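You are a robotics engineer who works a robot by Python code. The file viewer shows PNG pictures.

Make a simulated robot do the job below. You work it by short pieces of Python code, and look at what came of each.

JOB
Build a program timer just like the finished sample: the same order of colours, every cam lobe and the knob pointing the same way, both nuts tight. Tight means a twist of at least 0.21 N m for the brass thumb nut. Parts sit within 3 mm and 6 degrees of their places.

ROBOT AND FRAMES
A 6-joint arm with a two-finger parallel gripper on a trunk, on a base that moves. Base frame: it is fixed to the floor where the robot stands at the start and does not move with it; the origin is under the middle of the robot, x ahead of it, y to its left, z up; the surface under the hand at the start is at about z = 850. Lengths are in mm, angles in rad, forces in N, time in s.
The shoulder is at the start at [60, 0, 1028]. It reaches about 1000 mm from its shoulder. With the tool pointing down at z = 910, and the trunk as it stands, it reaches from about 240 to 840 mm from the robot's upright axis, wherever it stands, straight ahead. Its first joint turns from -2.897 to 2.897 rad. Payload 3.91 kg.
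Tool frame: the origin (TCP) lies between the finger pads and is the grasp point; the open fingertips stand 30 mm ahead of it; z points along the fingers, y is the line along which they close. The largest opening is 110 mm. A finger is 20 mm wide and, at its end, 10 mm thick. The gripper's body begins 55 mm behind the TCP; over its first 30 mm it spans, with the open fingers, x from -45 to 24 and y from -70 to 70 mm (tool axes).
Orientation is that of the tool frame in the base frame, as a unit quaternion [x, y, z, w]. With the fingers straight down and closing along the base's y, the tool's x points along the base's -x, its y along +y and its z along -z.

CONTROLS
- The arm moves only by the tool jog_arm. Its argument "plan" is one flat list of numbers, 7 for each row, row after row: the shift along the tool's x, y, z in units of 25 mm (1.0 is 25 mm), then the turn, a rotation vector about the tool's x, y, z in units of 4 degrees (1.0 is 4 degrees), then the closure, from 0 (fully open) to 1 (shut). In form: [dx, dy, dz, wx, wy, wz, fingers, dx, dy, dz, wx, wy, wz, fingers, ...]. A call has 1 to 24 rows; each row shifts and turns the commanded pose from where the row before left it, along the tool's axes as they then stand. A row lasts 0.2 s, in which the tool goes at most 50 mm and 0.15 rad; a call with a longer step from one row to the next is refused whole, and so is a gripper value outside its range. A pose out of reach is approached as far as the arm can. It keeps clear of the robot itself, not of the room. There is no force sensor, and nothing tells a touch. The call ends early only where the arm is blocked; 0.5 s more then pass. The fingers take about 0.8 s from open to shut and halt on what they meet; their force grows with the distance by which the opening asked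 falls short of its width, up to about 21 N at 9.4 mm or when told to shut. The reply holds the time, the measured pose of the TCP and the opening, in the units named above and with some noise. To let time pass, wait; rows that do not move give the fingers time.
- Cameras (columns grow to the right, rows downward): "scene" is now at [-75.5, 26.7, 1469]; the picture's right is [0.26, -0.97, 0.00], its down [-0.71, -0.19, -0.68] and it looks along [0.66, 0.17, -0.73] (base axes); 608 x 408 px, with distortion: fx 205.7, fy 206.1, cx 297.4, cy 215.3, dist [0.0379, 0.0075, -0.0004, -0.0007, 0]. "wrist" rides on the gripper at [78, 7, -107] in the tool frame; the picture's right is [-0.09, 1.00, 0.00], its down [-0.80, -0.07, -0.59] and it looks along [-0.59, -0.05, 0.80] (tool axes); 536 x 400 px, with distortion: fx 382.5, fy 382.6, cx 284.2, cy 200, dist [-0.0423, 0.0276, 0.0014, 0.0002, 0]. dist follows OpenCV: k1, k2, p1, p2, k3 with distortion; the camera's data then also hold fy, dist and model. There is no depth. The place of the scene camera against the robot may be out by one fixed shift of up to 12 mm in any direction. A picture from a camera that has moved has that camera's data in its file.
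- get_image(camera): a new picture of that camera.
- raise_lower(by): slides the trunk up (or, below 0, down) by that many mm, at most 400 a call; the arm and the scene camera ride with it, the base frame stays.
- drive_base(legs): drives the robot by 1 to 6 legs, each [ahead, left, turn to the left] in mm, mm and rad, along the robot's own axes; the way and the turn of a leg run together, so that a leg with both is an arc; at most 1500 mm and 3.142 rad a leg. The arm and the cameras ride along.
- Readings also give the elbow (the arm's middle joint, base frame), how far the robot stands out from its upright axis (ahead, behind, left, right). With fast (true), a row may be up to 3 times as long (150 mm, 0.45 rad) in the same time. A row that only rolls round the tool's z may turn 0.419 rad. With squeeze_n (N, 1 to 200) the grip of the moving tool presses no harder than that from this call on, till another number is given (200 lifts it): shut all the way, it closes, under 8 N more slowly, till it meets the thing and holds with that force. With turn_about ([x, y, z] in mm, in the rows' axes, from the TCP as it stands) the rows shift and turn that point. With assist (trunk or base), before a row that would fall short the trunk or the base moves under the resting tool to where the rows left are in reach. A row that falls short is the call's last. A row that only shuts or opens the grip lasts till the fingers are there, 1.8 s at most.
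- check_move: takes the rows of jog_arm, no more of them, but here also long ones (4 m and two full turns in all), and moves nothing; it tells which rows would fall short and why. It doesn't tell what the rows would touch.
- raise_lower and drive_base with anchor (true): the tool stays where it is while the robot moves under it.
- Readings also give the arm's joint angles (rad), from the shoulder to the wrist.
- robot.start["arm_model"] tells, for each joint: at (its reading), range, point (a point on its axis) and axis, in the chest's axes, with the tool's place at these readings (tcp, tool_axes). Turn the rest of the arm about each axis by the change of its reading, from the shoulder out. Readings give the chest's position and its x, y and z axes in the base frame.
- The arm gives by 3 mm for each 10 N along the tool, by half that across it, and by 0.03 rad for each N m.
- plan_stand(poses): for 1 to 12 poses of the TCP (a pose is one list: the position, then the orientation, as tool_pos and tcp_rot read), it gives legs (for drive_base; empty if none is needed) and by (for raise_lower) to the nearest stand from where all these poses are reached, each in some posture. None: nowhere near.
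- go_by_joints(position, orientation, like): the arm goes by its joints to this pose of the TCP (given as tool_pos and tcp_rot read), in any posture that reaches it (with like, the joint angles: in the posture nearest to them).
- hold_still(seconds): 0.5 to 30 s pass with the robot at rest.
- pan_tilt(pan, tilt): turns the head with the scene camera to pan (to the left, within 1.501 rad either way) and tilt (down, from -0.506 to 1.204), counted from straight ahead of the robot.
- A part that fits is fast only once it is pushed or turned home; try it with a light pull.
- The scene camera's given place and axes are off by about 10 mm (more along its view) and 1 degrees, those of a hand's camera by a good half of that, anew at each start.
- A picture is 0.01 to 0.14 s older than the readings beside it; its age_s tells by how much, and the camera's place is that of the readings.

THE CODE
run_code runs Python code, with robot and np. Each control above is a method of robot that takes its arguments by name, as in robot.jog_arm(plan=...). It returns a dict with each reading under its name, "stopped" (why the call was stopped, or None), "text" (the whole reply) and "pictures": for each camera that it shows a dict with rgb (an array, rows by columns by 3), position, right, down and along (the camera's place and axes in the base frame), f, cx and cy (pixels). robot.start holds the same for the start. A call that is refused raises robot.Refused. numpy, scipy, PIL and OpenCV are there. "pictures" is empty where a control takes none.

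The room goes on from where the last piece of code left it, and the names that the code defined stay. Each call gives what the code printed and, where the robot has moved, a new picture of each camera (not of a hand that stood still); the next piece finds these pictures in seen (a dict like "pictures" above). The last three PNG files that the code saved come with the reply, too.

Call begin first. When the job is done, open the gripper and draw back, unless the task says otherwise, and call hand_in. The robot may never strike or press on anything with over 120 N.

Request:
begin()

```text
The code runs in /workdir/runs/start0.
time_s: 0.0
tool_pos: [278.8, 391.1, 1151.9]
tcp_rot: [0.0, 1.0, -0.002, 0.0]
finger_gap: 109.8
joint angles: [-1.204, 0.33, 0.0, 1.363, 0.0, 1.449, 1.204]
elbow: [92.1, 85.6, 1448.5]
trunk travel left (down, up): [-443.0, 97.0]
robot x, y, heading: [-0.2, 0.3, 0.0]
stands out: [326.0, 280.0, 462.0, 280.0]
chest position: [1.2, 0.6, 1029.1]
chest axes: [[1.0, 0.0, 0.0], [0.0, 1.0, -0.0012], [0.0, 0.0012, 1.0]]
head pan, tilt: [0.258, 0.826]
at 0 s; pictures: scene, wrist
```

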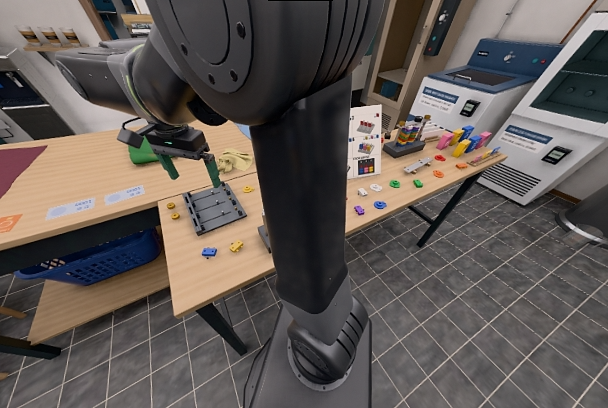

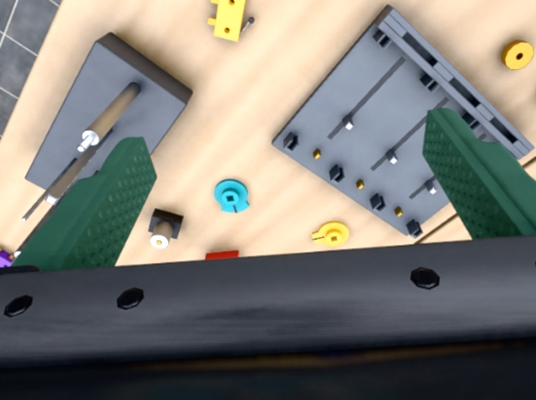

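```python
import cv2, os
from PIL import Image
s=robot.start
for k,v in s.items():
    if k=='pictures':
        for c,p in v.items():
            print(c,{a:(b if a!='rgb' else b.shape) for a,b in p.items()})
    else: print(k,v)
def up(img,name,k=3,box=None):
    if box: img=img[box[1]:box[3],box[0]:box[2]]
    im=cv2.resize(img,None,fx=k,fy=k,interpolation=cv2.INTER_CUBIC)
    Image.fromarray(im).save(name)
up(s['pictures']['scene']['rgb'],'a.png',3)
print(os.getcwd(), os.listdir('.'))
```

```text
stopped None
text time_s: 0.0
tool_pos: [278.8, 391.1, 1151.9]
tcp_rot: [0.0, 1.0, -0.002, 0.0]
finger_gap: 109.8
joint angles: [-1.204, 0.33, 0.0, 1.363, 0.0, 1.449, 1.204]
elbow: [92.1, 85.6, 1448.5]
trunk travel left (down, up): [-443.0, 97.0]
robot x, y, heading: [-0.2, 0.3, 0.0]
stands out: [326.0, 280.0, 462.0, 280.0]
chest position: [1.2, 0.6, 1029.1]
chest axes: [[1.0, 0.0, 0.0], [0.0, 1.0, -0.0012], [0.0, 0.0012, 1.0]]
head pan, tilt: [0.258, 0.826]
time_s 0.0
tool_pos [278.8, 391.1, 1151.9]
tcp_rot [0.0, 1.0, -0.002, 0.0]
finger_gap 109.8
joint angles [-1.204, 0.33, 0.0, 1.363, 0.0, 1.449, 1.204]
elbow [92.1, 85.6, 1448.5]
trunk travel left (down, up) [-443.0, 97.0]
robot x, y, heading [-0.2, 0.3, 0.0]
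stands out [326.0, 280.0, 462.0, 280.0]
chest position [1.2, 0.6, 1029.1]
chest axes [[1.0, 0.0, 0.0], [0.0, 1.0, -0.0012], [0.0, 0.0012, 1.0]]
head pan, tilt [0.258, 0.826]
scene {'position': array([ -75.5,   26.7, 1469. ]), 'right': array([ 0.2563, -0.9666,  0.0011]), 'down': array([-0.7103, -0.1891, -0.678 ]), 'along': array([ 0.6556,  0.173 , -0.735 ]), 'f': 205.7, 'cx': 297.4, 'cy': 215.3, 'fy': 206.1, 'dist': array([ 0.0379,  0.0075, -0.0004, -0.0007,  0.    ]), 'model': 'radial', 'age_s': 0.027, 'rgb': (408, 608, 3)}
wrist {'position': array([ 201.2,  397.5, 1258.2]), 'right': array([ 0.0883,  0.9961, -0.0017]), 'down': array([ 0.8005, -0.0699,  0.5952]), 'along': array([ 0.5927, -0.0539, -0.8036]), 'f': 382.5, 'cx': 284.2, 'cy': 200.0, 'fy': 382.6, 'dist': array([-0.0423,  0.0276,  0.0014,  0.0002,  0.    ]), 'model': 'radial', 'age_s': 0.05, 'rgb': (400, 536, 3)}
arm_model {'at': [-1.2041, 0.32952, 0.0, 1.36328, -0.00017, 1.4488, 1.2041], 'range': [[-2.86234, 2.86234], [-1.46608, 2.05949], [0.0, 0.0], [0.03491, 2.6529], [-2.86234, 2.86234], [-2.00713, 2.00713], [-3.00197, 3.00197]], 'point': [[60.0, -1.0, -179.9], [60.0, -1.2, 0.1], [74.9, 37.6, 122.2], [92.9, 84.0, 423.3], [131.7, 185.2, 359.7], [279.6, 388.7, 330.2], [279.6, 388.8, 260.2]], 'axis': [[0.0, 0.0012, -1.0], [-0.9335, 0.3586, 0.0004], [0.0, 0.0, 0.0], [-0.9335, 0.3586, 0.0004], [0.3559, 0.9267, -0.1207], [-0.9335, 0.3586, 0.0003], [0.0001, 0.0011, -1.0]], 'slides': [False, False, False, False, False, False, False], 'tcp': [279.6, 388.9, 125.2], 'tool_axes': [[-1.0, 0.0, -0.0001], [0.0, 1.0, 0.0011], [0.0001, 0.0011, -1.0]]}
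/workdir/runs/start0 ['now.json', '.link', '.new', 'a.png', '.mark', '.shown', 'printed.txt', 'pics']
at 0 s; pictures: a.png
```

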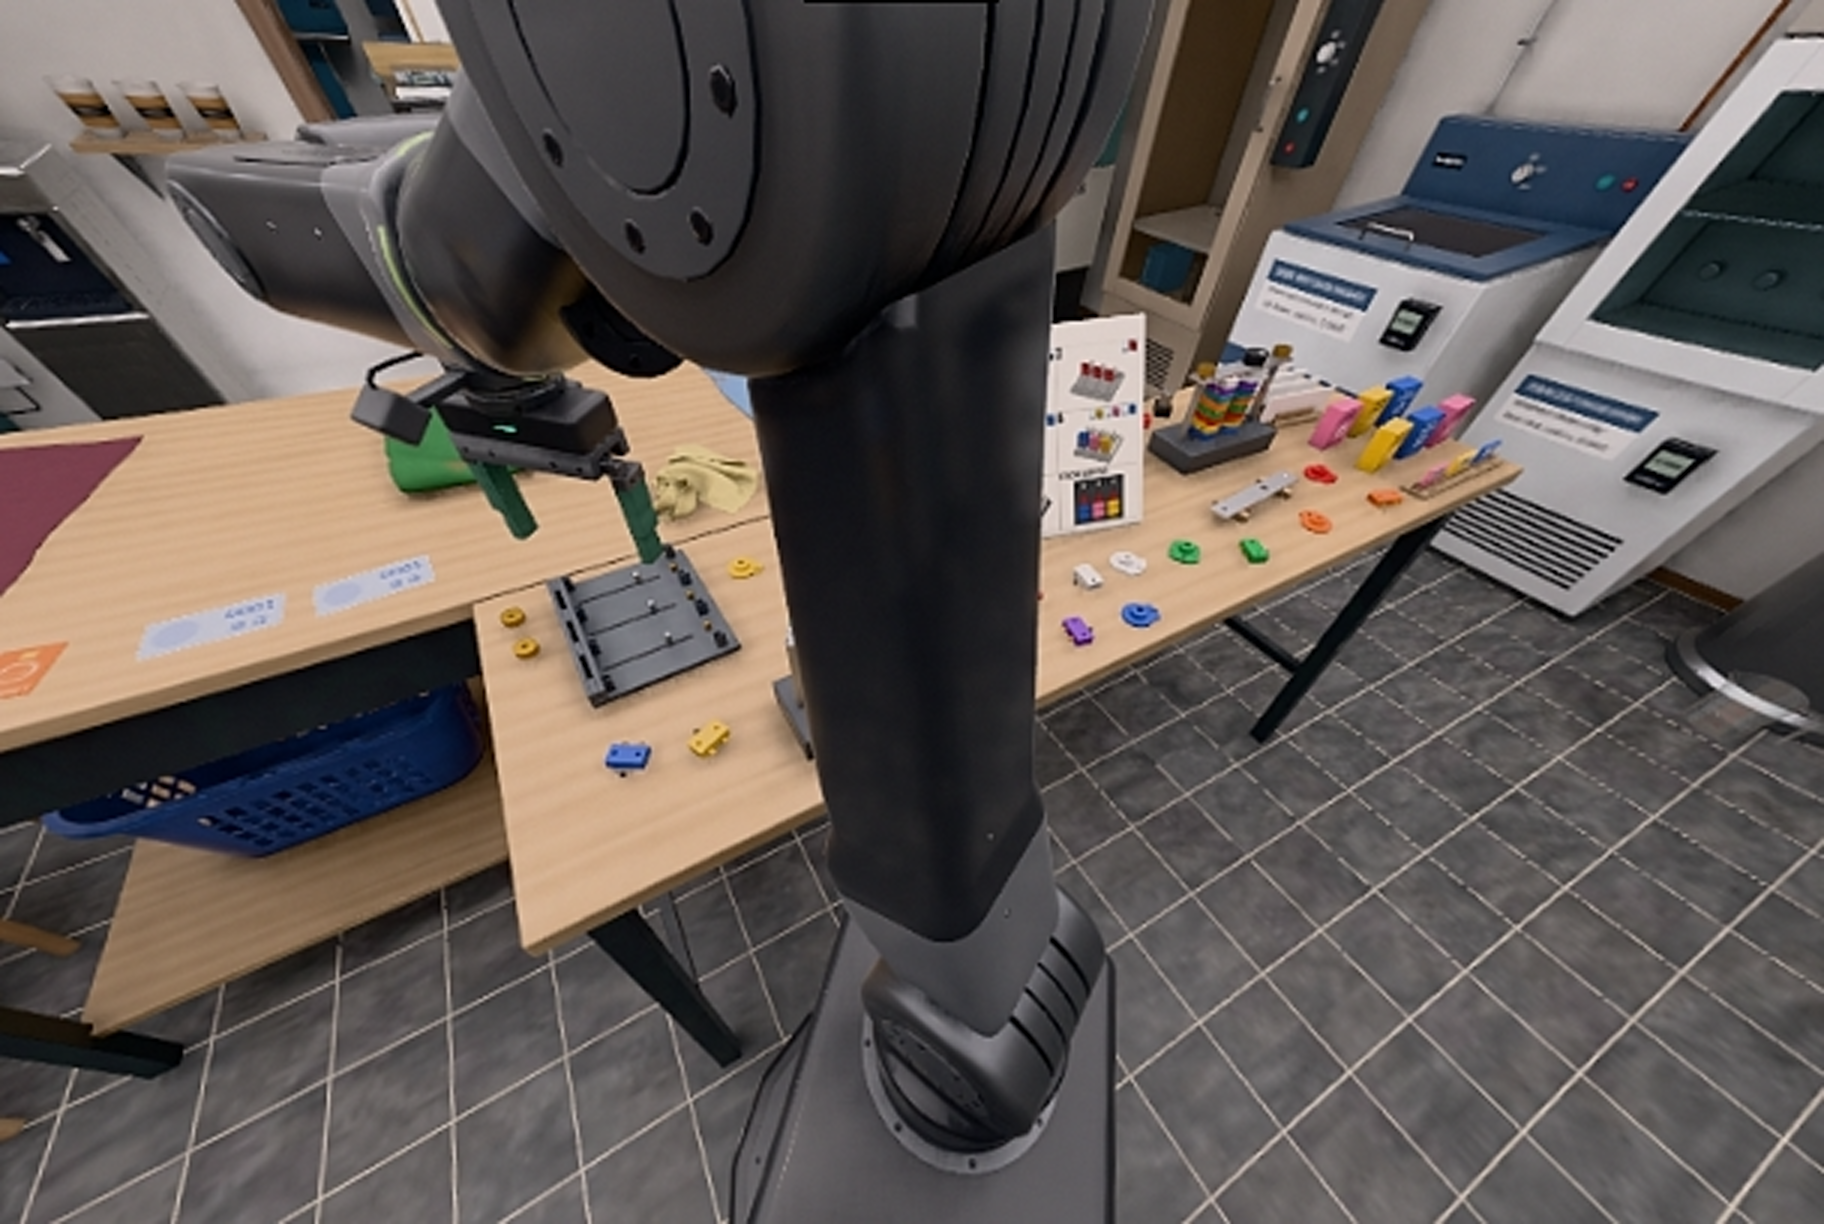

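```python
from scipy.spatial.transform import Rotation as Rot
import time, pickle
np.set_printoptions(precision=3,suppress=True,linewidth=160)
def K(p): return np.array([[p['f'],0,p['cx']],[0,p.get('fy',p['f']),p['cy']],[0,0,1.]])
def Rc(p): return np.array([p['right'],p['down'],p['along']]).T
def ray(p,u,v):
    n=cv2.undistortPointsIter(np.array([[[u,v]]],float),K(p),np.array(p['dist'],float),None,None,(3,50,1e-9))[0,0]
    d=Rc(p)@np.array([n[0],n[1],1.]); return np.array(p['position'],float),d/np.linalg.norm(d)
def onz(p,u,v,z=850):
    o,d=ray(p,u,v); return o+d*(z-o[2])/d[2]
def proj(p,X):
    X=np.atleast_2d(np.array(X,float)); Xc=(X-np.array(p['position']))@Rc(p)
    uv,_=cv2.projectPoints(Xc.reshape(-1,1,3),np.zeros(3),np.zeros(3),K(p),np.array(p['dist'],float))
    return uv.reshape(-1,2)
def tri(obs):
    A=np.zeros((3,3));b=np.zeros(3);rs=[]
    for p,u,v in obs:
        o,d=ray(p,u,v);M=np.eye(3)-np.outer(d,d);A+=M;b+=M@o;rs.append((o,M))
    X=np.linalg.solve(A,b)
    return X,[float(np.linalg.norm(M@(X-o))) for o,M in rs]
p=s['pictures']['scene']
for n,(u,v) in dict(corner1=(525,948),corner2=(475,605),corner3=(1520,470),sample=(1213,445),card=(1140,522),bridge=(1255,500),red=(1320,473),orange=(1315,521),green=(1184,552),white=(1128,563),blue=(1140,615),purple=(1078,632),nut1=(513,617),nut2=(526,648),bluesw=(628,758),yelsw=(710,740),yelcam=(743,568),base=(800,740),dom=(1400,440)).items():
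    print(n,onz(p,u/3,v/3))
p=s['pictures']['wrist']
for n,(u,v) in dict(cyan=(231,196),yel=(333,235),knob=(165,225),base=(110,110),nut=(518,55),yelsw=(230,20)).items(): print(n,onz(p,u,v))
up(p['rgb'],'a.png',3)
```

```text
corner1 [ 22.562 403.012 850.   ]
corner2 [400.174 765.793 850.   ]
corner3 [1161.17  -780.595  850.   ]
sample [1138.222 -286.844  850.   ]
card [ 852.379 -153.729  850.   ]
bridge [ 964.303 -341.406  850.   ]
red [1079.249 -459.946  850.   ]
orange [ 923.542 -426.561  850.   ]
green [ 788.224 -219.592  850.   ]
white [ 738.889 -135.763  850.   ]
blue [ 624.998 -153.127  850.   ]
purple [568.398 -70.483 850.   ]
nut1 [392.951 699.79  850.   ]
nut2 [346.633 645.222 850.   ]
bluesw [227.12  423.111 850.   ]
yelsw [273.592 343.096 850.   ]
yelcam [574.809 435.75  850.   ]
base [300.746 239.682 850.   ]
dom [1232.825 -619.07   850.   ]
cyan [489.604 300.776 850.   ]
yel [570.112 433.929 850.   ]
knob [531.065 199.757 850.   ]
base [357.442 183.288 850.   ]
nut [334.894 630.929 850.   ]
yelsw [276.084 336.147 850.   ]
at 0 s; pictures: a.png
```

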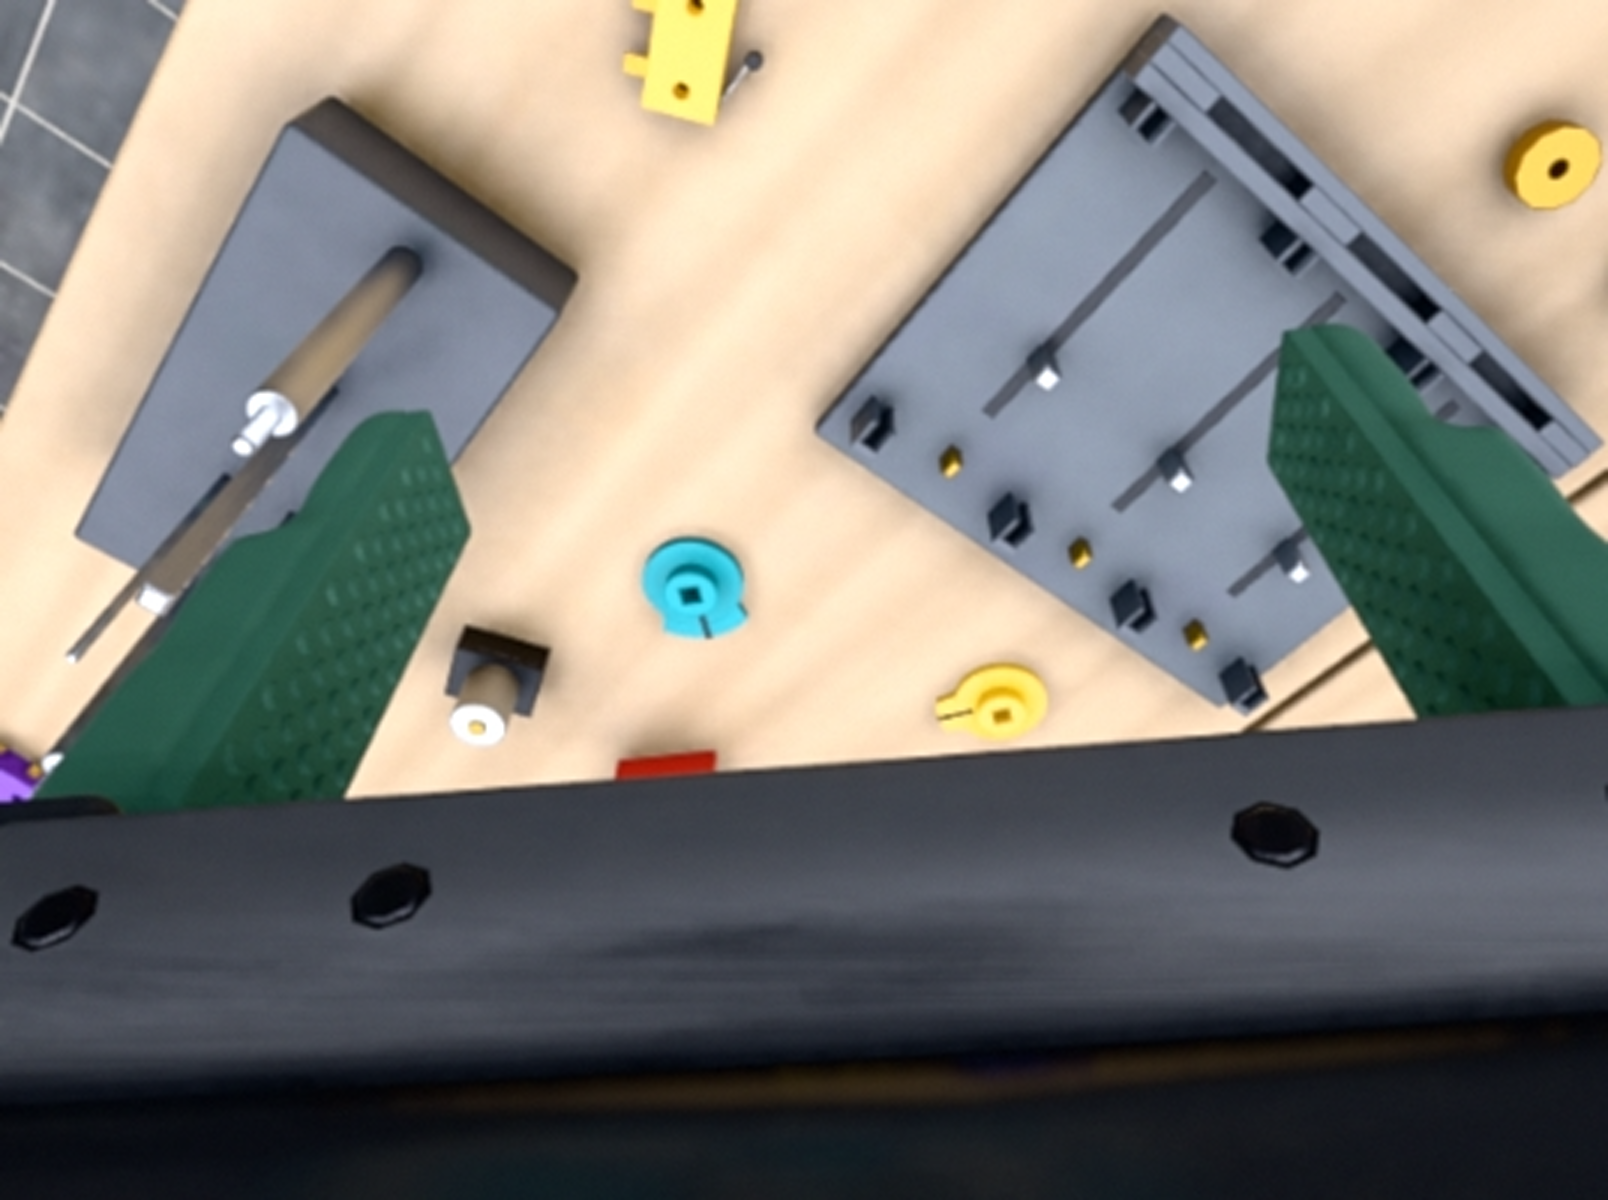

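```python
ST={'r':s,'g':0.0}
LOG=[]
def upd(r):
    ST['r']=r; return r
def pose(r=None):
    r=r or ST['r']; return np.array(r['tool_pos'],float),Rot.from_quat(r['tcp_rot']).as_matrix()
def Rdown(yaw,tilt=0):
    # yaw (deg): horizontal direction in which the wrist camera looks (tool -x); tilt (deg): fingers lean toward that direction
    R0=np.array([[-1,0,0],[0,1,0],[0,0,-1.]])
    return Rot.from_euler('z',yaw,degrees=True).as_matrix()@Rot.from_euler('y',-tilt,degrees=True).as_matrix()@R0
def rows_to(p0,R0,p1,R1,g,step=40,astep=0.13,nmin=1):
    rv=Rot.from_matrix(R0.T@R1).as_rotvec()
    n=int(max(nmin,np.ceil(np.linalg.norm(p1-p0)/step),np.ceil(np.linalg.norm(rv)/astep)))
    rows=[];R=R0.copy();dR=Rot.from_rotvec(rv/n).as_matrix()
    for i in range(n):
        d=R.T@(p1-p0)/n
        rows.append(list(d/25)+list(np.degrees(rv/n)/4)+[g]); R=R@dR
    return rows
def send(rows,**kw):
    for i in range(0,len(rows),24):
        r=upd(robot.jog_arm(plan=[float(x) for row in rows[i:i+24] for x in row],**kw))
        if r['stopped']: print('STOPPED',r['stopped']); break
    return r
def move(p1,R1=None,g=None,step=40,astep=0.13,**kw):
    p0,R0=pose()
    if R1 is None: R1=R0
    if g is not None: ST['g']=g
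    return send(rows_to(p0,R0,np.array(p1,float),R1,ST['g'],step,astep),**kw)
def snap(cam='wrist'):
    r=robot.get_image(camera=cam); p=dict(r['pictures'][cam]); 
    if 'tool_pos' in r: upd(r)
    p['tp'],p['tR']=pose(); LOG.append(p); p['id']=len(LOG)-1
    return p
def show(p,name='a.png',k=2.5,box=None,flip=False):
    img=p['rgb']
    if box: img=img[box[1]:box[3],box[0]:box[2]]
    if flip: img=img[::-1,::-1]
    Image.fromarray(cv2.resize(np.ascontiguousarray(img),None,fx=k,fy=k,interpolation=cv2.INTER_CUBIC)).save(name)
r=move([300,330,1260],Rdown(20))
print(r['text'])
p=snap(); print(ST['r']['text']); print(list(r.keys()))
show(p)
```

```text
time_s: 1.3
tool_pos: [298.1, 328.8, 1259.8]
tcp_rot: [-0.173, 0.985, 0.004, 0.0]
finger_gap: 109.8
joint angles: [-1.1, 0.201, 0.0, 1.215, 0.005, 1.721, 0.752]
elbow: [76.7, 32.0, 1461.9]
joints allow a turn about the tool's z of: [2.269, -3.665]
trunk travel left (down, up): [-443.0, 97.0]
robot x, y, heading: [-0.2, 0.3, 0.0]
stands out: [348.0, 280.0, 404.0, 280.0]
chest position: [1.2, 0.2, 1029.1]
chest axes: [[1.0, 0.0, 0.0], [0.0, 1.0, -0.0008], [0.0, 0.0008, 1.0]]
head pan, tilt: [0.258, 0.826]
time_s: 1.3
tool_pos: [298.1, 328.8, 1259.8]
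tcp_rot: [-0.173, 0.985, 0.004, 0.0]
finger_gap: 109.8
joint angles: [-1.1, 0.201, 0.0, 1.215, 0.005, 1.721, 0.752]
elbow: [76.7, 32.0, 1461.9]
joints allow a turn about the tool's z of: [2.269, -3.665]
trunk travel left (down, up): [-443.0, 97.0]
robot x, y, heading: [-0.2, 0.3, 0.0]
stands out: [348.0, 280.0, 404.0, 280.0]
chest position: [1.2, 0.2, 1029.1]
chest axes: [[1.0, 0.0, 0.0], [0.0, 1.0, -0.0008], [0.0, 0.0008, 1.0]]
head pan, tilt: [0.258, 0.826]
['stopped', 'text', 'time_s', 'tool_pos', 'tcp_rot', 'finger_gap', 'joint angles', 'elbow', "joints allow a turn about the tool's z of", 'trunk travel left (down, up)', 'robot x, y, heading', 'stands out', 'chest position', 'chest axes', 'head pan, tilt', 'pictures']
at 1 s; pictures: scene, wrist, a.png
```

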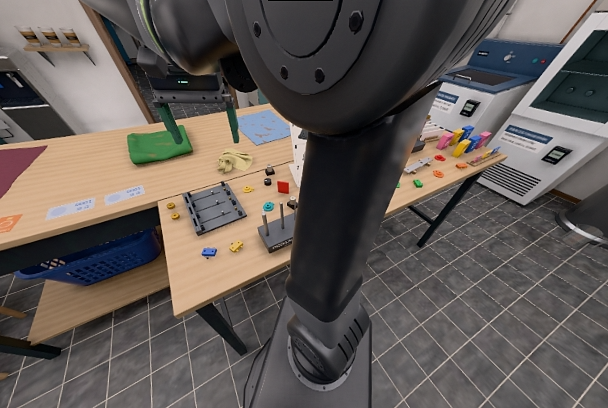

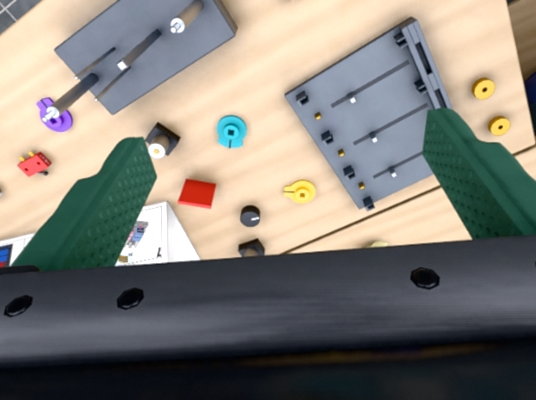

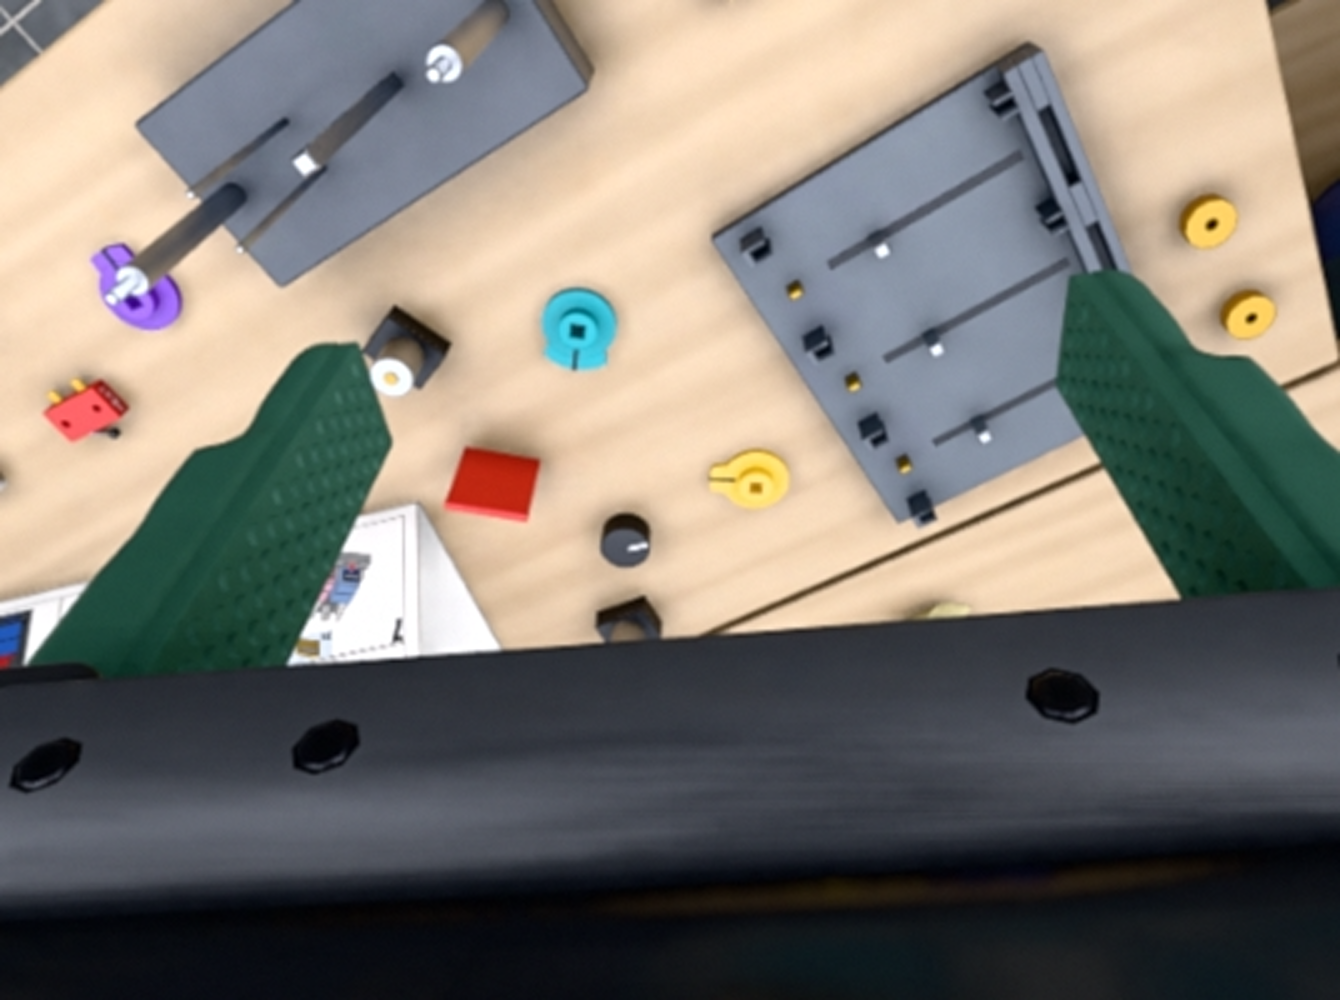

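```python
p0=s['pictures']['scene']
o,d=ray(p0,1145/3,315/3)
for t in (800,900,1000,1100): print(o+d*t)
move([420,100,1260],Rdown(30)); a=snap(); show(a,'a.png',2.5,(0,0,536,280),flip=True)
move([560,-150,1260],Rdown(20)); b=snap(); show(b,'b.png',2.5,(0,0,536,280),flip=True)
move([700,-330,1260],Rdown(15)); c=snap(); show(c,'c.png',2.5,(0,0,536,280),flip=True)
print(ST['r']['text'])
```

```text
[ 679.667  -51.281 1216.726]
[ 774.063  -61.029 1185.192]
[ 868.458  -70.776 1153.657]
[ 962.854  -80.524 1122.123]
time_s: 7.3
tool_pos: [642.8, -258.3, 1258.9]
tcp_rot: [-0.149, 0.989, -0.002, 0.004]
finger_gap: 109.8
joint angles: [0.314, 0.831, 0.0, 0.293, 0.0, 2.007, -0.613]
elbow: [330.6, -86.1, 1357.3]
out of reach, approached as far as the arm can: row 4 (row 4: joint 5 at its end (1 is at the shoulder); short by 17.0 mm and 0.0 rad)
joints allow a turn about the tool's z of: [3.491, -2.269]
trunk travel left (down, up): [-443.0, 97.0]
robot x, y, heading: [-0.3, 0.3, 0.0]
stands out: [713.0, 280.0, 280.0, 328.0]
chest position: [1.6, -1.9, 1027.8]
chest axes: [[1.0, 0.0, -0.0016], [0.0, 1.0, 0.0008], [0.0016, -0.0008, 1.0]]
head pan, tilt: [0.258, 0.826]
at 7 s; pictures: scene, wrist, a.png, b.png, c.png
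```

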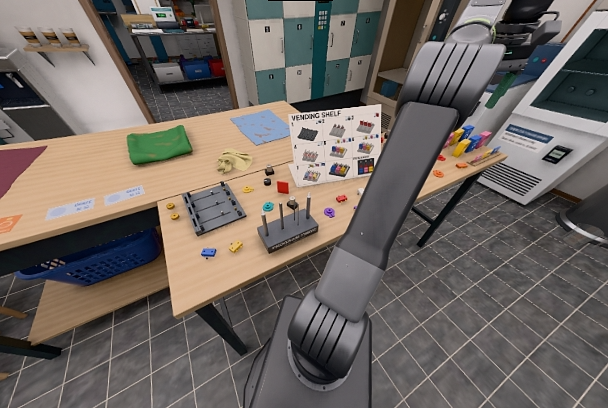

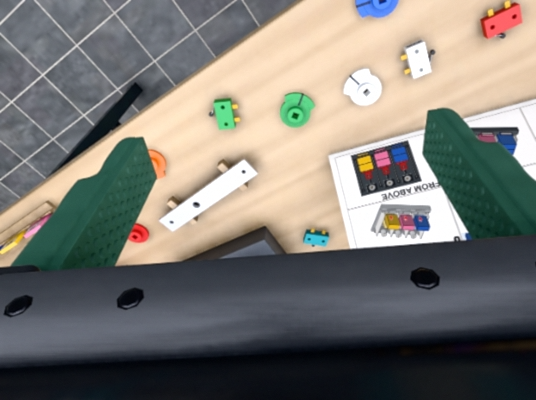

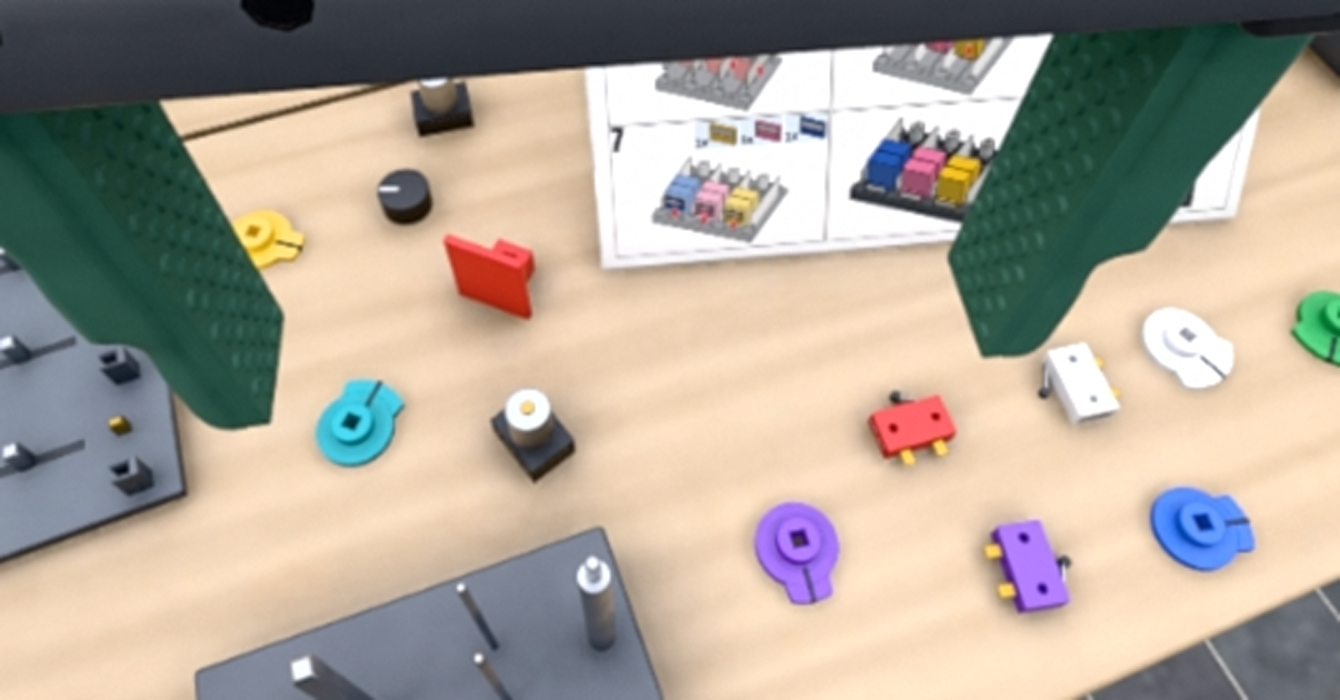

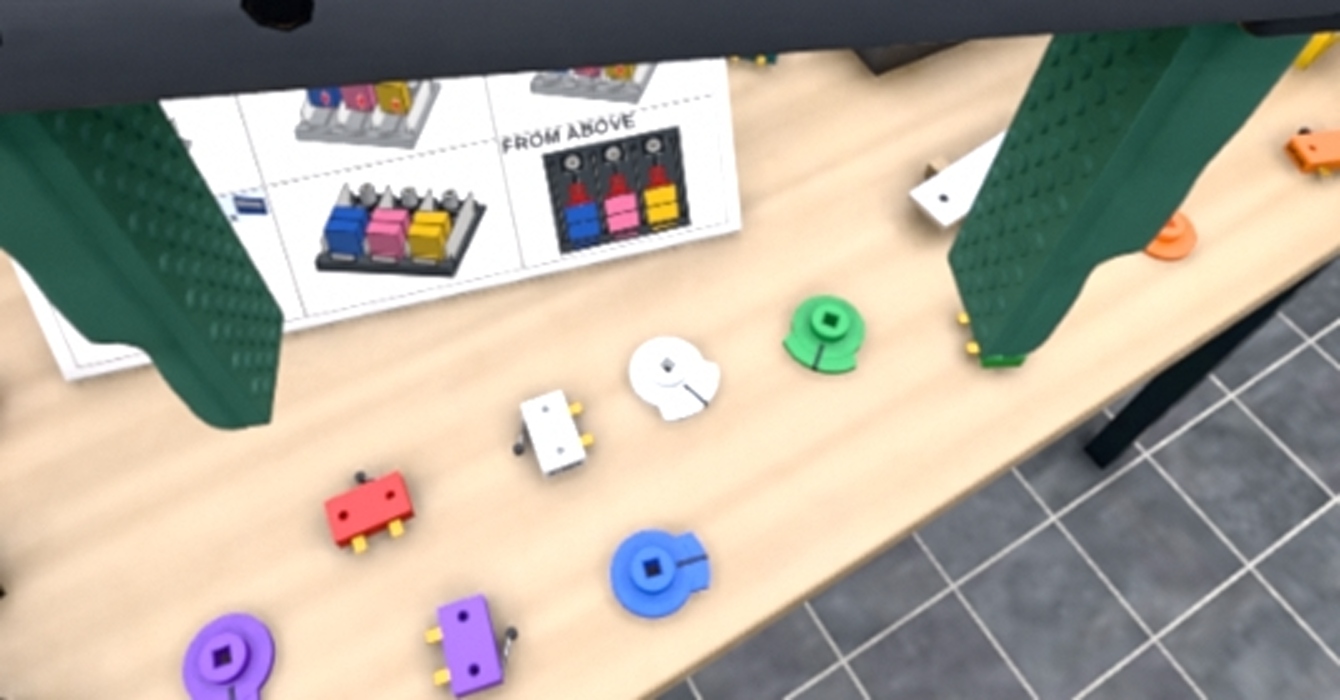

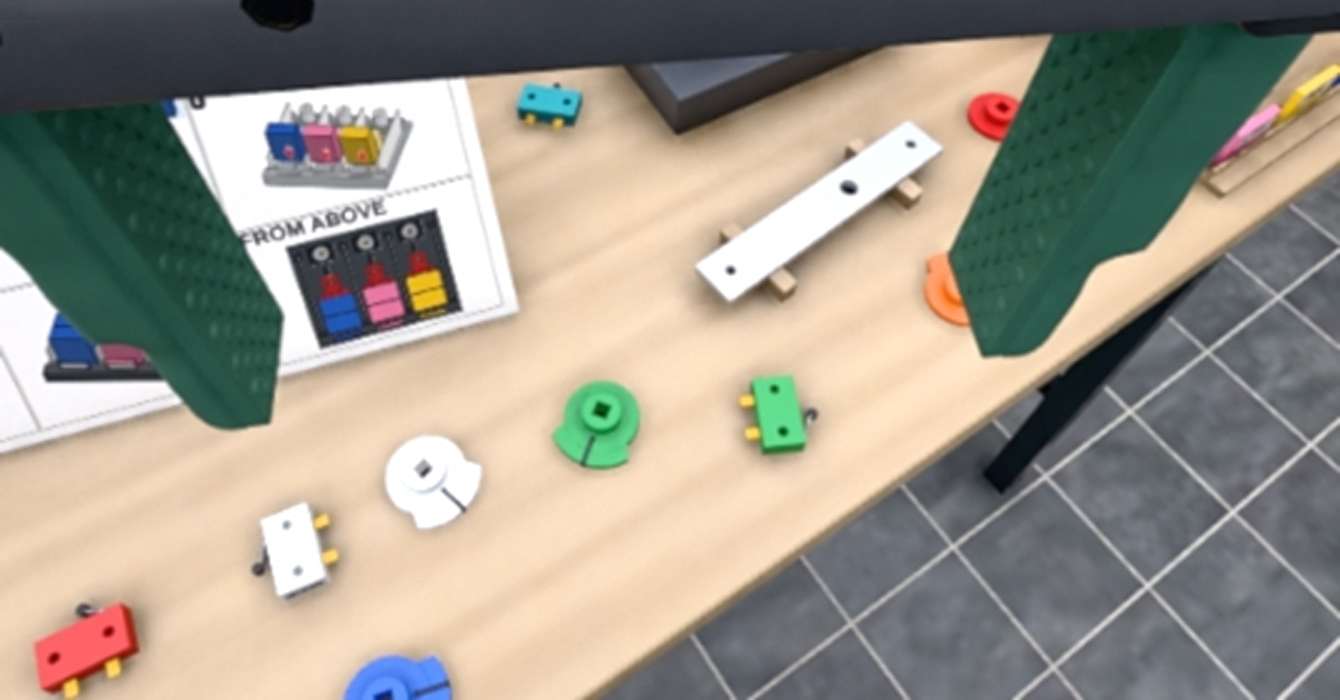

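```python
def unflip(x,y,k=2.5,box=(0,0,536,280)):
    return box[2]-0.5-(x+0.5)/k, box[3]-0.5-(y+0.5)/k
E=[onz(b,*unflip(640,698)),onz(b,*unflip(1338,257)),onz(c,*unflip(585,698)),onz(c,*unflip(1338,180)),onz(a,*unflip(1075,698)),onz(a,*unflip(1338,585))]
E=np.array(E);print(E)
d=np.linalg.svd(E[:,:2]-E[:,:2].mean(0))[2][0]; d*=np.sign(d[0]); n=np.array([-d[1],d[0]]);print(d,n,E[:,:2]@n,np.degrees(np.arctan2(n[1],n[0])))
p0=s['pictures']['scene']
for nme,(u,v) in dict(leg1=(735,1060),leg2=(1260,738),wash=(1570,612),wash2=(1430,550),bin=(1670,660),bin2=(1790,745)).items():
    X=onz(p0,u/3,v/3,0);print(nme,X,X[:2]@d,X[:2]@n)
move([450,-100,1260],Rdown(20))
r=upd(robot.pan_tilt(pan=-0.8,tilt=1.1))
q=snap('scene');show(q,'a.png',2.5)
```

```text
[[ 561.253 -155.179  850.   ]
 [ 925.249 -529.549  850.   ]
 [ 640.701 -239.155  850.   ]
 [1061.587 -675.313  850.   ]
 [ 512.817  -99.958  850.   ]
 [ 624.864 -216.765  850.   ]]
[ 0.692 -0.721] [0.721 0.692] [297.443 300.791 296.606 298.208 300.74  300.686] 43.82762948883382
leg1 [ 80.467 387.388   0.   ] -223.74901899491755 326.31414716308046
leg2 [1160.69  -718.687    0.   ] 1322.2469353842127 339.6683088985709
wash [ 1944.707 -1717.652     0.   ] 2585.851929895338 213.50424572113184
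wash2 [ 2199.182 -1404.88      0.   ] 2536.430933598125 613.6809689112088
bin [ 1775.633 -1886.288     0.   ] 2590.428351696744 -25.249493703179724
bin2 [ 1498.001 -1991.518     0.   ] 2474.0865003244853 -298.4109527423659
at 11 s; pictures: scene, wrist, a.png
```

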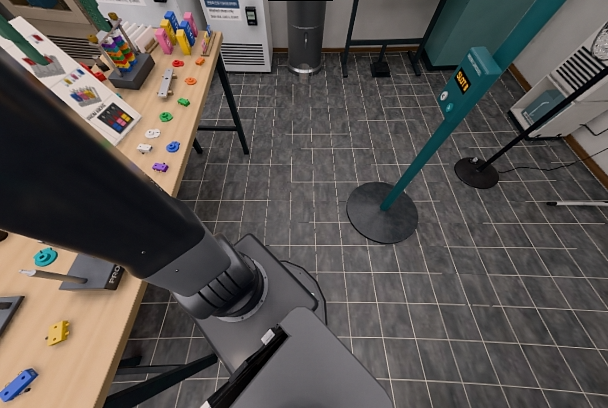

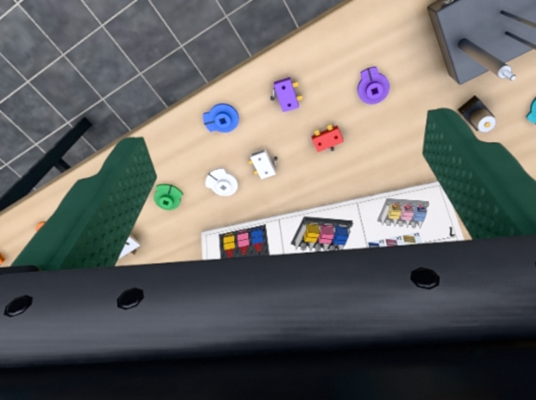

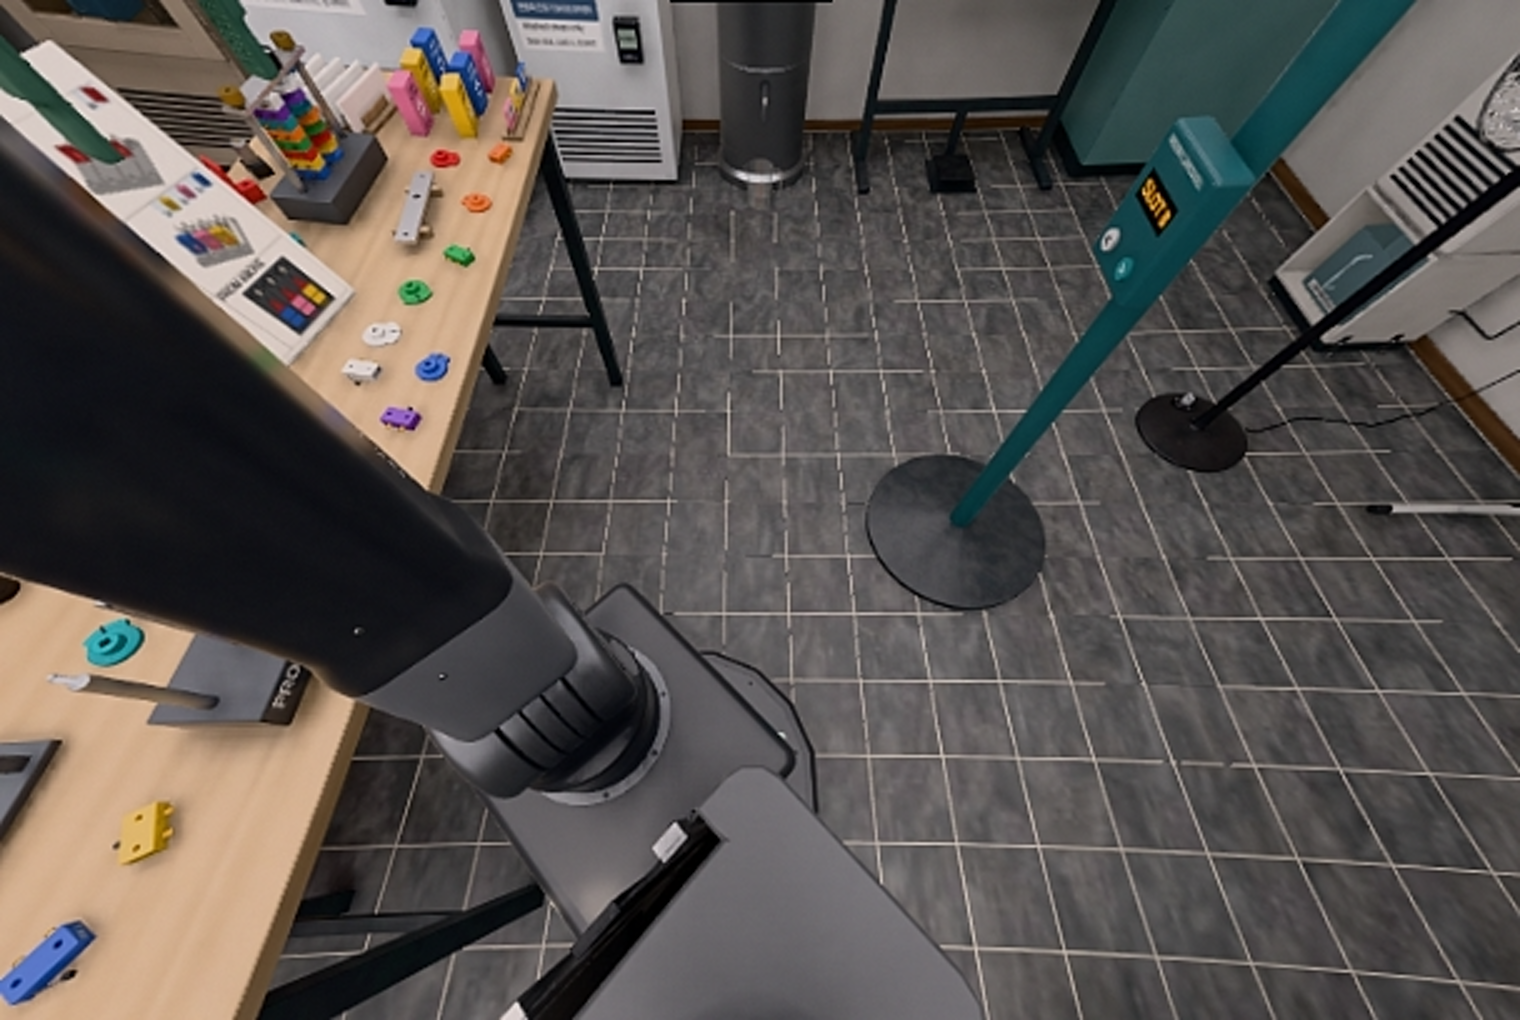

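```python
U=np.array([d[0],d[1],0]);N=np.array([n[0],n[1],0])
def un(X): return np.array([X@U,X@N,X[2]])
def W(u,n,z): return u*U+n*N+np.array([0,0,z])
YN=np.degrees(np.arctan2(n[1],n[0]))
for nme,(u,v) in dict(l=(866,515),r=(1045,550),t=(935,455),b=(975,608),c=(960,522),leg=(615,385),rb=(815,770)).items():
    print(nme,un(onz(q,u/2.5,v/2.5,0)))
print(un(onz(q,625/2.5,583/2.5,849)),un(onz(q,795/2.5,765/2.5,849)))
```

```text
l [ 779.428 -512.937    0.   ]
r [  657.585 -1047.428     0.   ]
t [1015.013 -771.012    0.   ]
b [ 468.179 -798.06     0.   ]
c [ 754.925 -808.017    0.   ]
leg [1323.828  358.066    0.   ]
rb [  32.894 -304.515    0.   ]
[198.651  26.215 849.   ] [  -6.314 -176.522  849.   ]
at 11 s; pictures: none, as the robot has not moved
```

```python
def drive_to(u,n,heading=None,**kw):
    x,y,h=ST['r']['robot x, y, heading']
    T=W(u,n,0);dx,dy=T[0]-x,T[1]-y
    leg=[dx*np.cos(h)+dy*np.sin(h),-dx*np.sin(h)+dy*np.cos(h),0.]
    legs=[[float(v) for v in leg]]
    if heading is not None: legs.append([0.,0.,float(heading-h)])
    r=upd(robot.drive_base(legs=legs,**kw))
    print(r['stopped'],r['robot x, y, heading'],r['tool_pos']);return r
move(W(250,330,1260),Rdown(YN))
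drive_to(800,-10)
upd(robot.pan_tilt(pan=0.6,tilt=0.8))
print(ST['r']['text'])
```

```text
None [554.5, -585.1, -0.0] [965.8, -538.7, 1262.9]
time_s: 19.1
tool_pos: [966.1, -538.9, 1262.8]
tcp_rot: [-0.376, 0.927, 0.001, -0.001]
finger_gap: 109.8
joint angles: [-0.311, 0.086, 0.0, 1.33, 0.003, 1.728, -0.457]
elbow: [598.9, -588.4, 1462.9]
trunk travel left (down, up): [-443.0, 97.0]
robot x, y, heading: [554.5, -585.1, -0.0]
stands out: [470.0, 280.0, 280.0, 280.0]
chest position: [553.7, -586.5, 1028.1]
chest axes: [[1.0, 0.0023, -0.0002], [-0.0023, 1.0, -0.0002], [0.0002, 0.0002, 1.0]]
head pan, tilt: [0.6, 0.799]
at 19 s; pictures: scene, wrist
```

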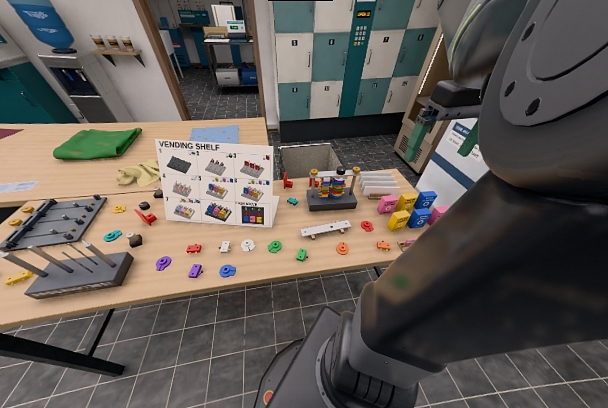

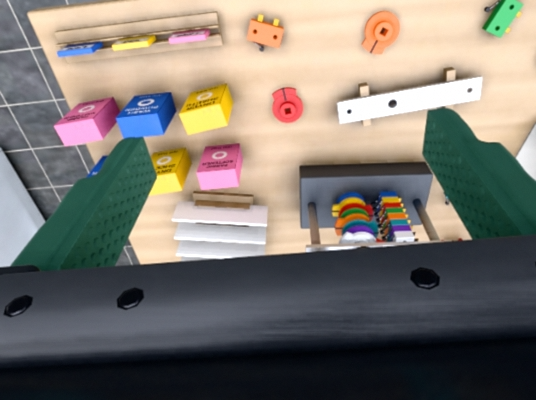

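```python
w0=s['pictures']['wrist']; tp0,tR0=pose(s)
CAMP=tR0.T@(w0['position']-tp0); CAMR=tR0.T@Rc(w0); print(CAMP,CAMR)
def lookpose(T,dist,yaw,tilt,px=(284,130)):
    R=Rdown(yaw,tilt)
    dc=np.array([(px[0]-284.2)/382.5,(px[1]-200)/382.5,1]);dc/=np.linalg.norm(dc)
    return np.array(T)-R@(CAMR@dc*dist)-R@CAMP,R
def look(T,dist,yaw,tilt,px=(284,130)):
    p,R=lookpose(T,dist,yaw,tilt,px);move(p,R);return snap()
w=snap()
for nme,(u,v,z) in dict(c1=(300,165,850),c2=(431,162,850),post1=(312,205,880),post2=(417,202,880),br1=(338,112,865),br2=(482,88,865),red=(287,105,855),org=(381,30,855),osw=(265,33,860),gsw=(503,17,860)).items(): print(nme,un(onz(w,u,v,z)))
T=W(950,600,960)
for tilt in (0,20,35): 
    p,R=lookpose(T,290,YN,tilt);print(un(p),un(p+R@[0,0,30]),un(p+R@CAMP))
```

```text
[  77.6      5.975 -106.325] [[-0.088 -0.801 -0.593]
 [ 0.996 -0.072 -0.051]
 [-0.002 -0.595  0.804]]
c1 [1050.897  558.878  850.   ]
c2 [844.427 570.437 850.   ]
post1 [1036.162  616.697  880.   ]
post2 [868.332 624.968 880.   ]
br1 [992.78  467.808 865.   ]
br2 [797.126 448.267 865.   ]
red [1063.392  455.709  855.   ]
org [937.014 365.404 855.   ]
osw [1083.303  356.041  860.   ]
gsw [788.217 360.388 860.   ]
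[ 945.141  550.328 1114.03 ] [ 945.141  550.328 1084.03 ] [ 939.166  472.728 1220.354]
[ 945.141  500.643 1087.752] [ 945.141  510.903 1059.561] [ 939.166  391.357 1161.124]
[ 945.141  470.963 1057.683] [ 945.141  488.171 1033.109] [ 939.166  346.412 1100.27 ]
at 19 s; pictures: none, as the robot has not moved
```

```python
T=W(950,610,950)
p,R=lookpose(T,270,YN,35);print(un(p+R@[0,0,30]))
move(W(950,400,1200),Rdown(YN,20))
s1=look(T,270,YN,35); show(s1,'a.png',3.5,(100,0,480,270),flip=True)
p,R=lookpose(T,250,YN,55);print(un(p+R@[0,0,30]),un(p+R@CAMP))
print(ST['r']['text'])
```

```text
[ 945.888  515.66  1013.435]
[946.635 519.396 974.234] [940.661 363.216 988.86 ]
time_s: 22.1
tool_pos: [1013.2, -337.7, 1036.8]
tcp_rot: [-0.359, 0.884, 0.112, 0.279]
finger_gap: 109.8
joint angles: [-0.66, 0.309, 0.0, 1.845, 0.159, 0.384, -0.237]
elbow: [674.4, -529.2, 1451.6]
joints allow a turn about the tool's z of: [3.142, -2.793]
trunk travel left (down, up): [-443.0, 97.0]
robot x, y, heading: [554.5, -585.1, -0.0]
stands out: [525.0, 280.0, 310.0, 280.0]
chest position: [553.8, -586.1, 1028.2]
chest axes: [[1.0, 0.0023, -0.0003], [-0.0023, 1.0, -0.0005], [0.0003, 0.0005, 1.0]]
head pan, tilt: [0.6, 0.799]
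at 22 s; pictures: scene, wrist, a.png
```

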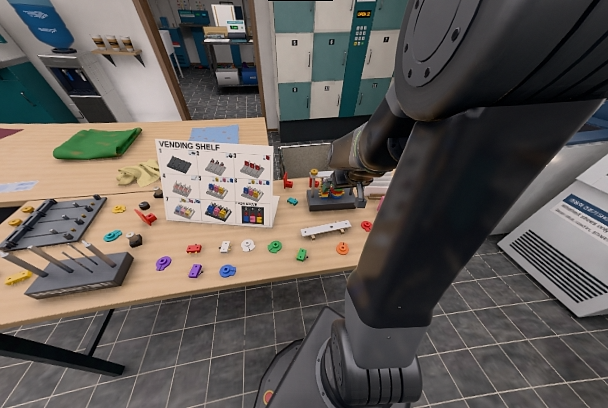

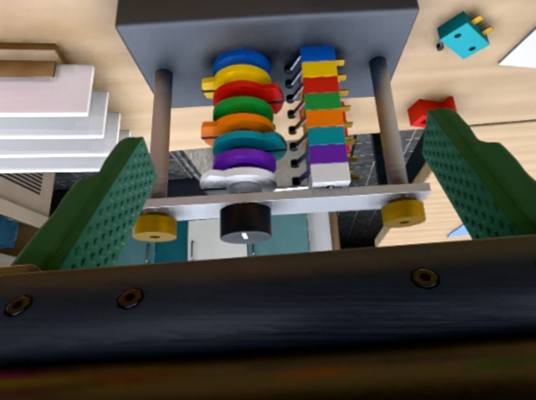

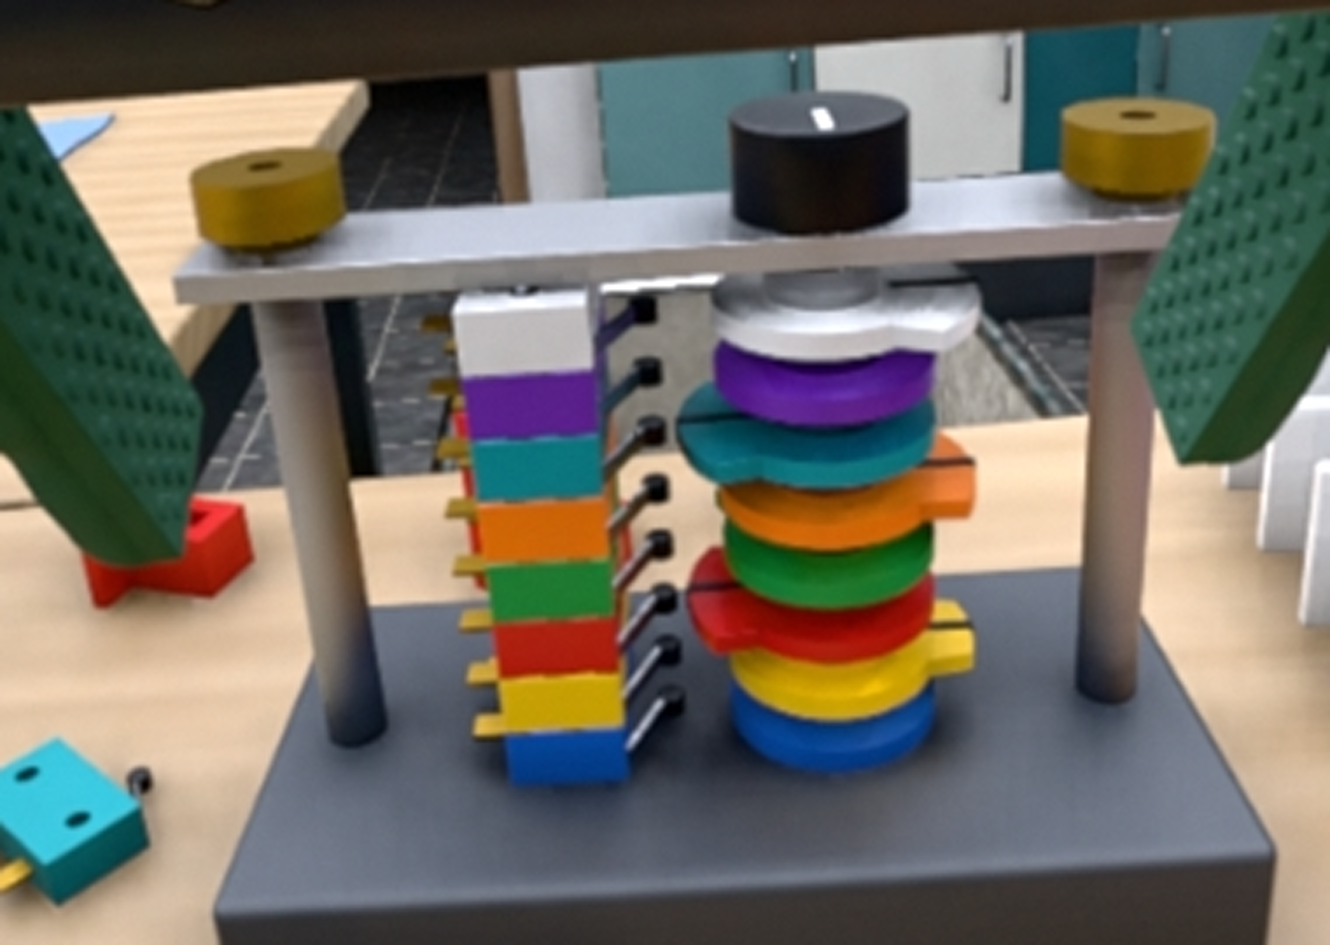

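```python
move(W(950,480,1130),Rdown(YN,10))
T=W(965,620,1010)
p,R=lookpose(T,230,YN,-15);print(un(p+R@[0,0,30]),un(p+R@CAMP))
s2=look(T,230,YN,-15); show(s2,'a.png',3.5,(100,0,480,270),flip=True)
T=W(965,620,950)
move(W(1020,620,1150),Rdown(YN+60,0))
p,R=lookpose(T,290,YN+115,20);print(un(p+R@[0,0,30]),un(p+R@CAMP))
def check(p1,R1):
    p0,R0=pose(); rows=rows_to(p0,R0,np.array(p1,float),R1,ST['g'],100,0.3)
    return robot.check_move(plan=[float(x) for r_ in rows for x in r_])['text']
print(check(p,R))
```

```text
[ 962.382  615.615 1083.813] [ 956.408  575.943 1235.577]
[1047.803  653.25  1049.561] [1158.673  698.358 1151.124]
every row is in reach
at 27 s; pictures: scene, wrist, a.png
```

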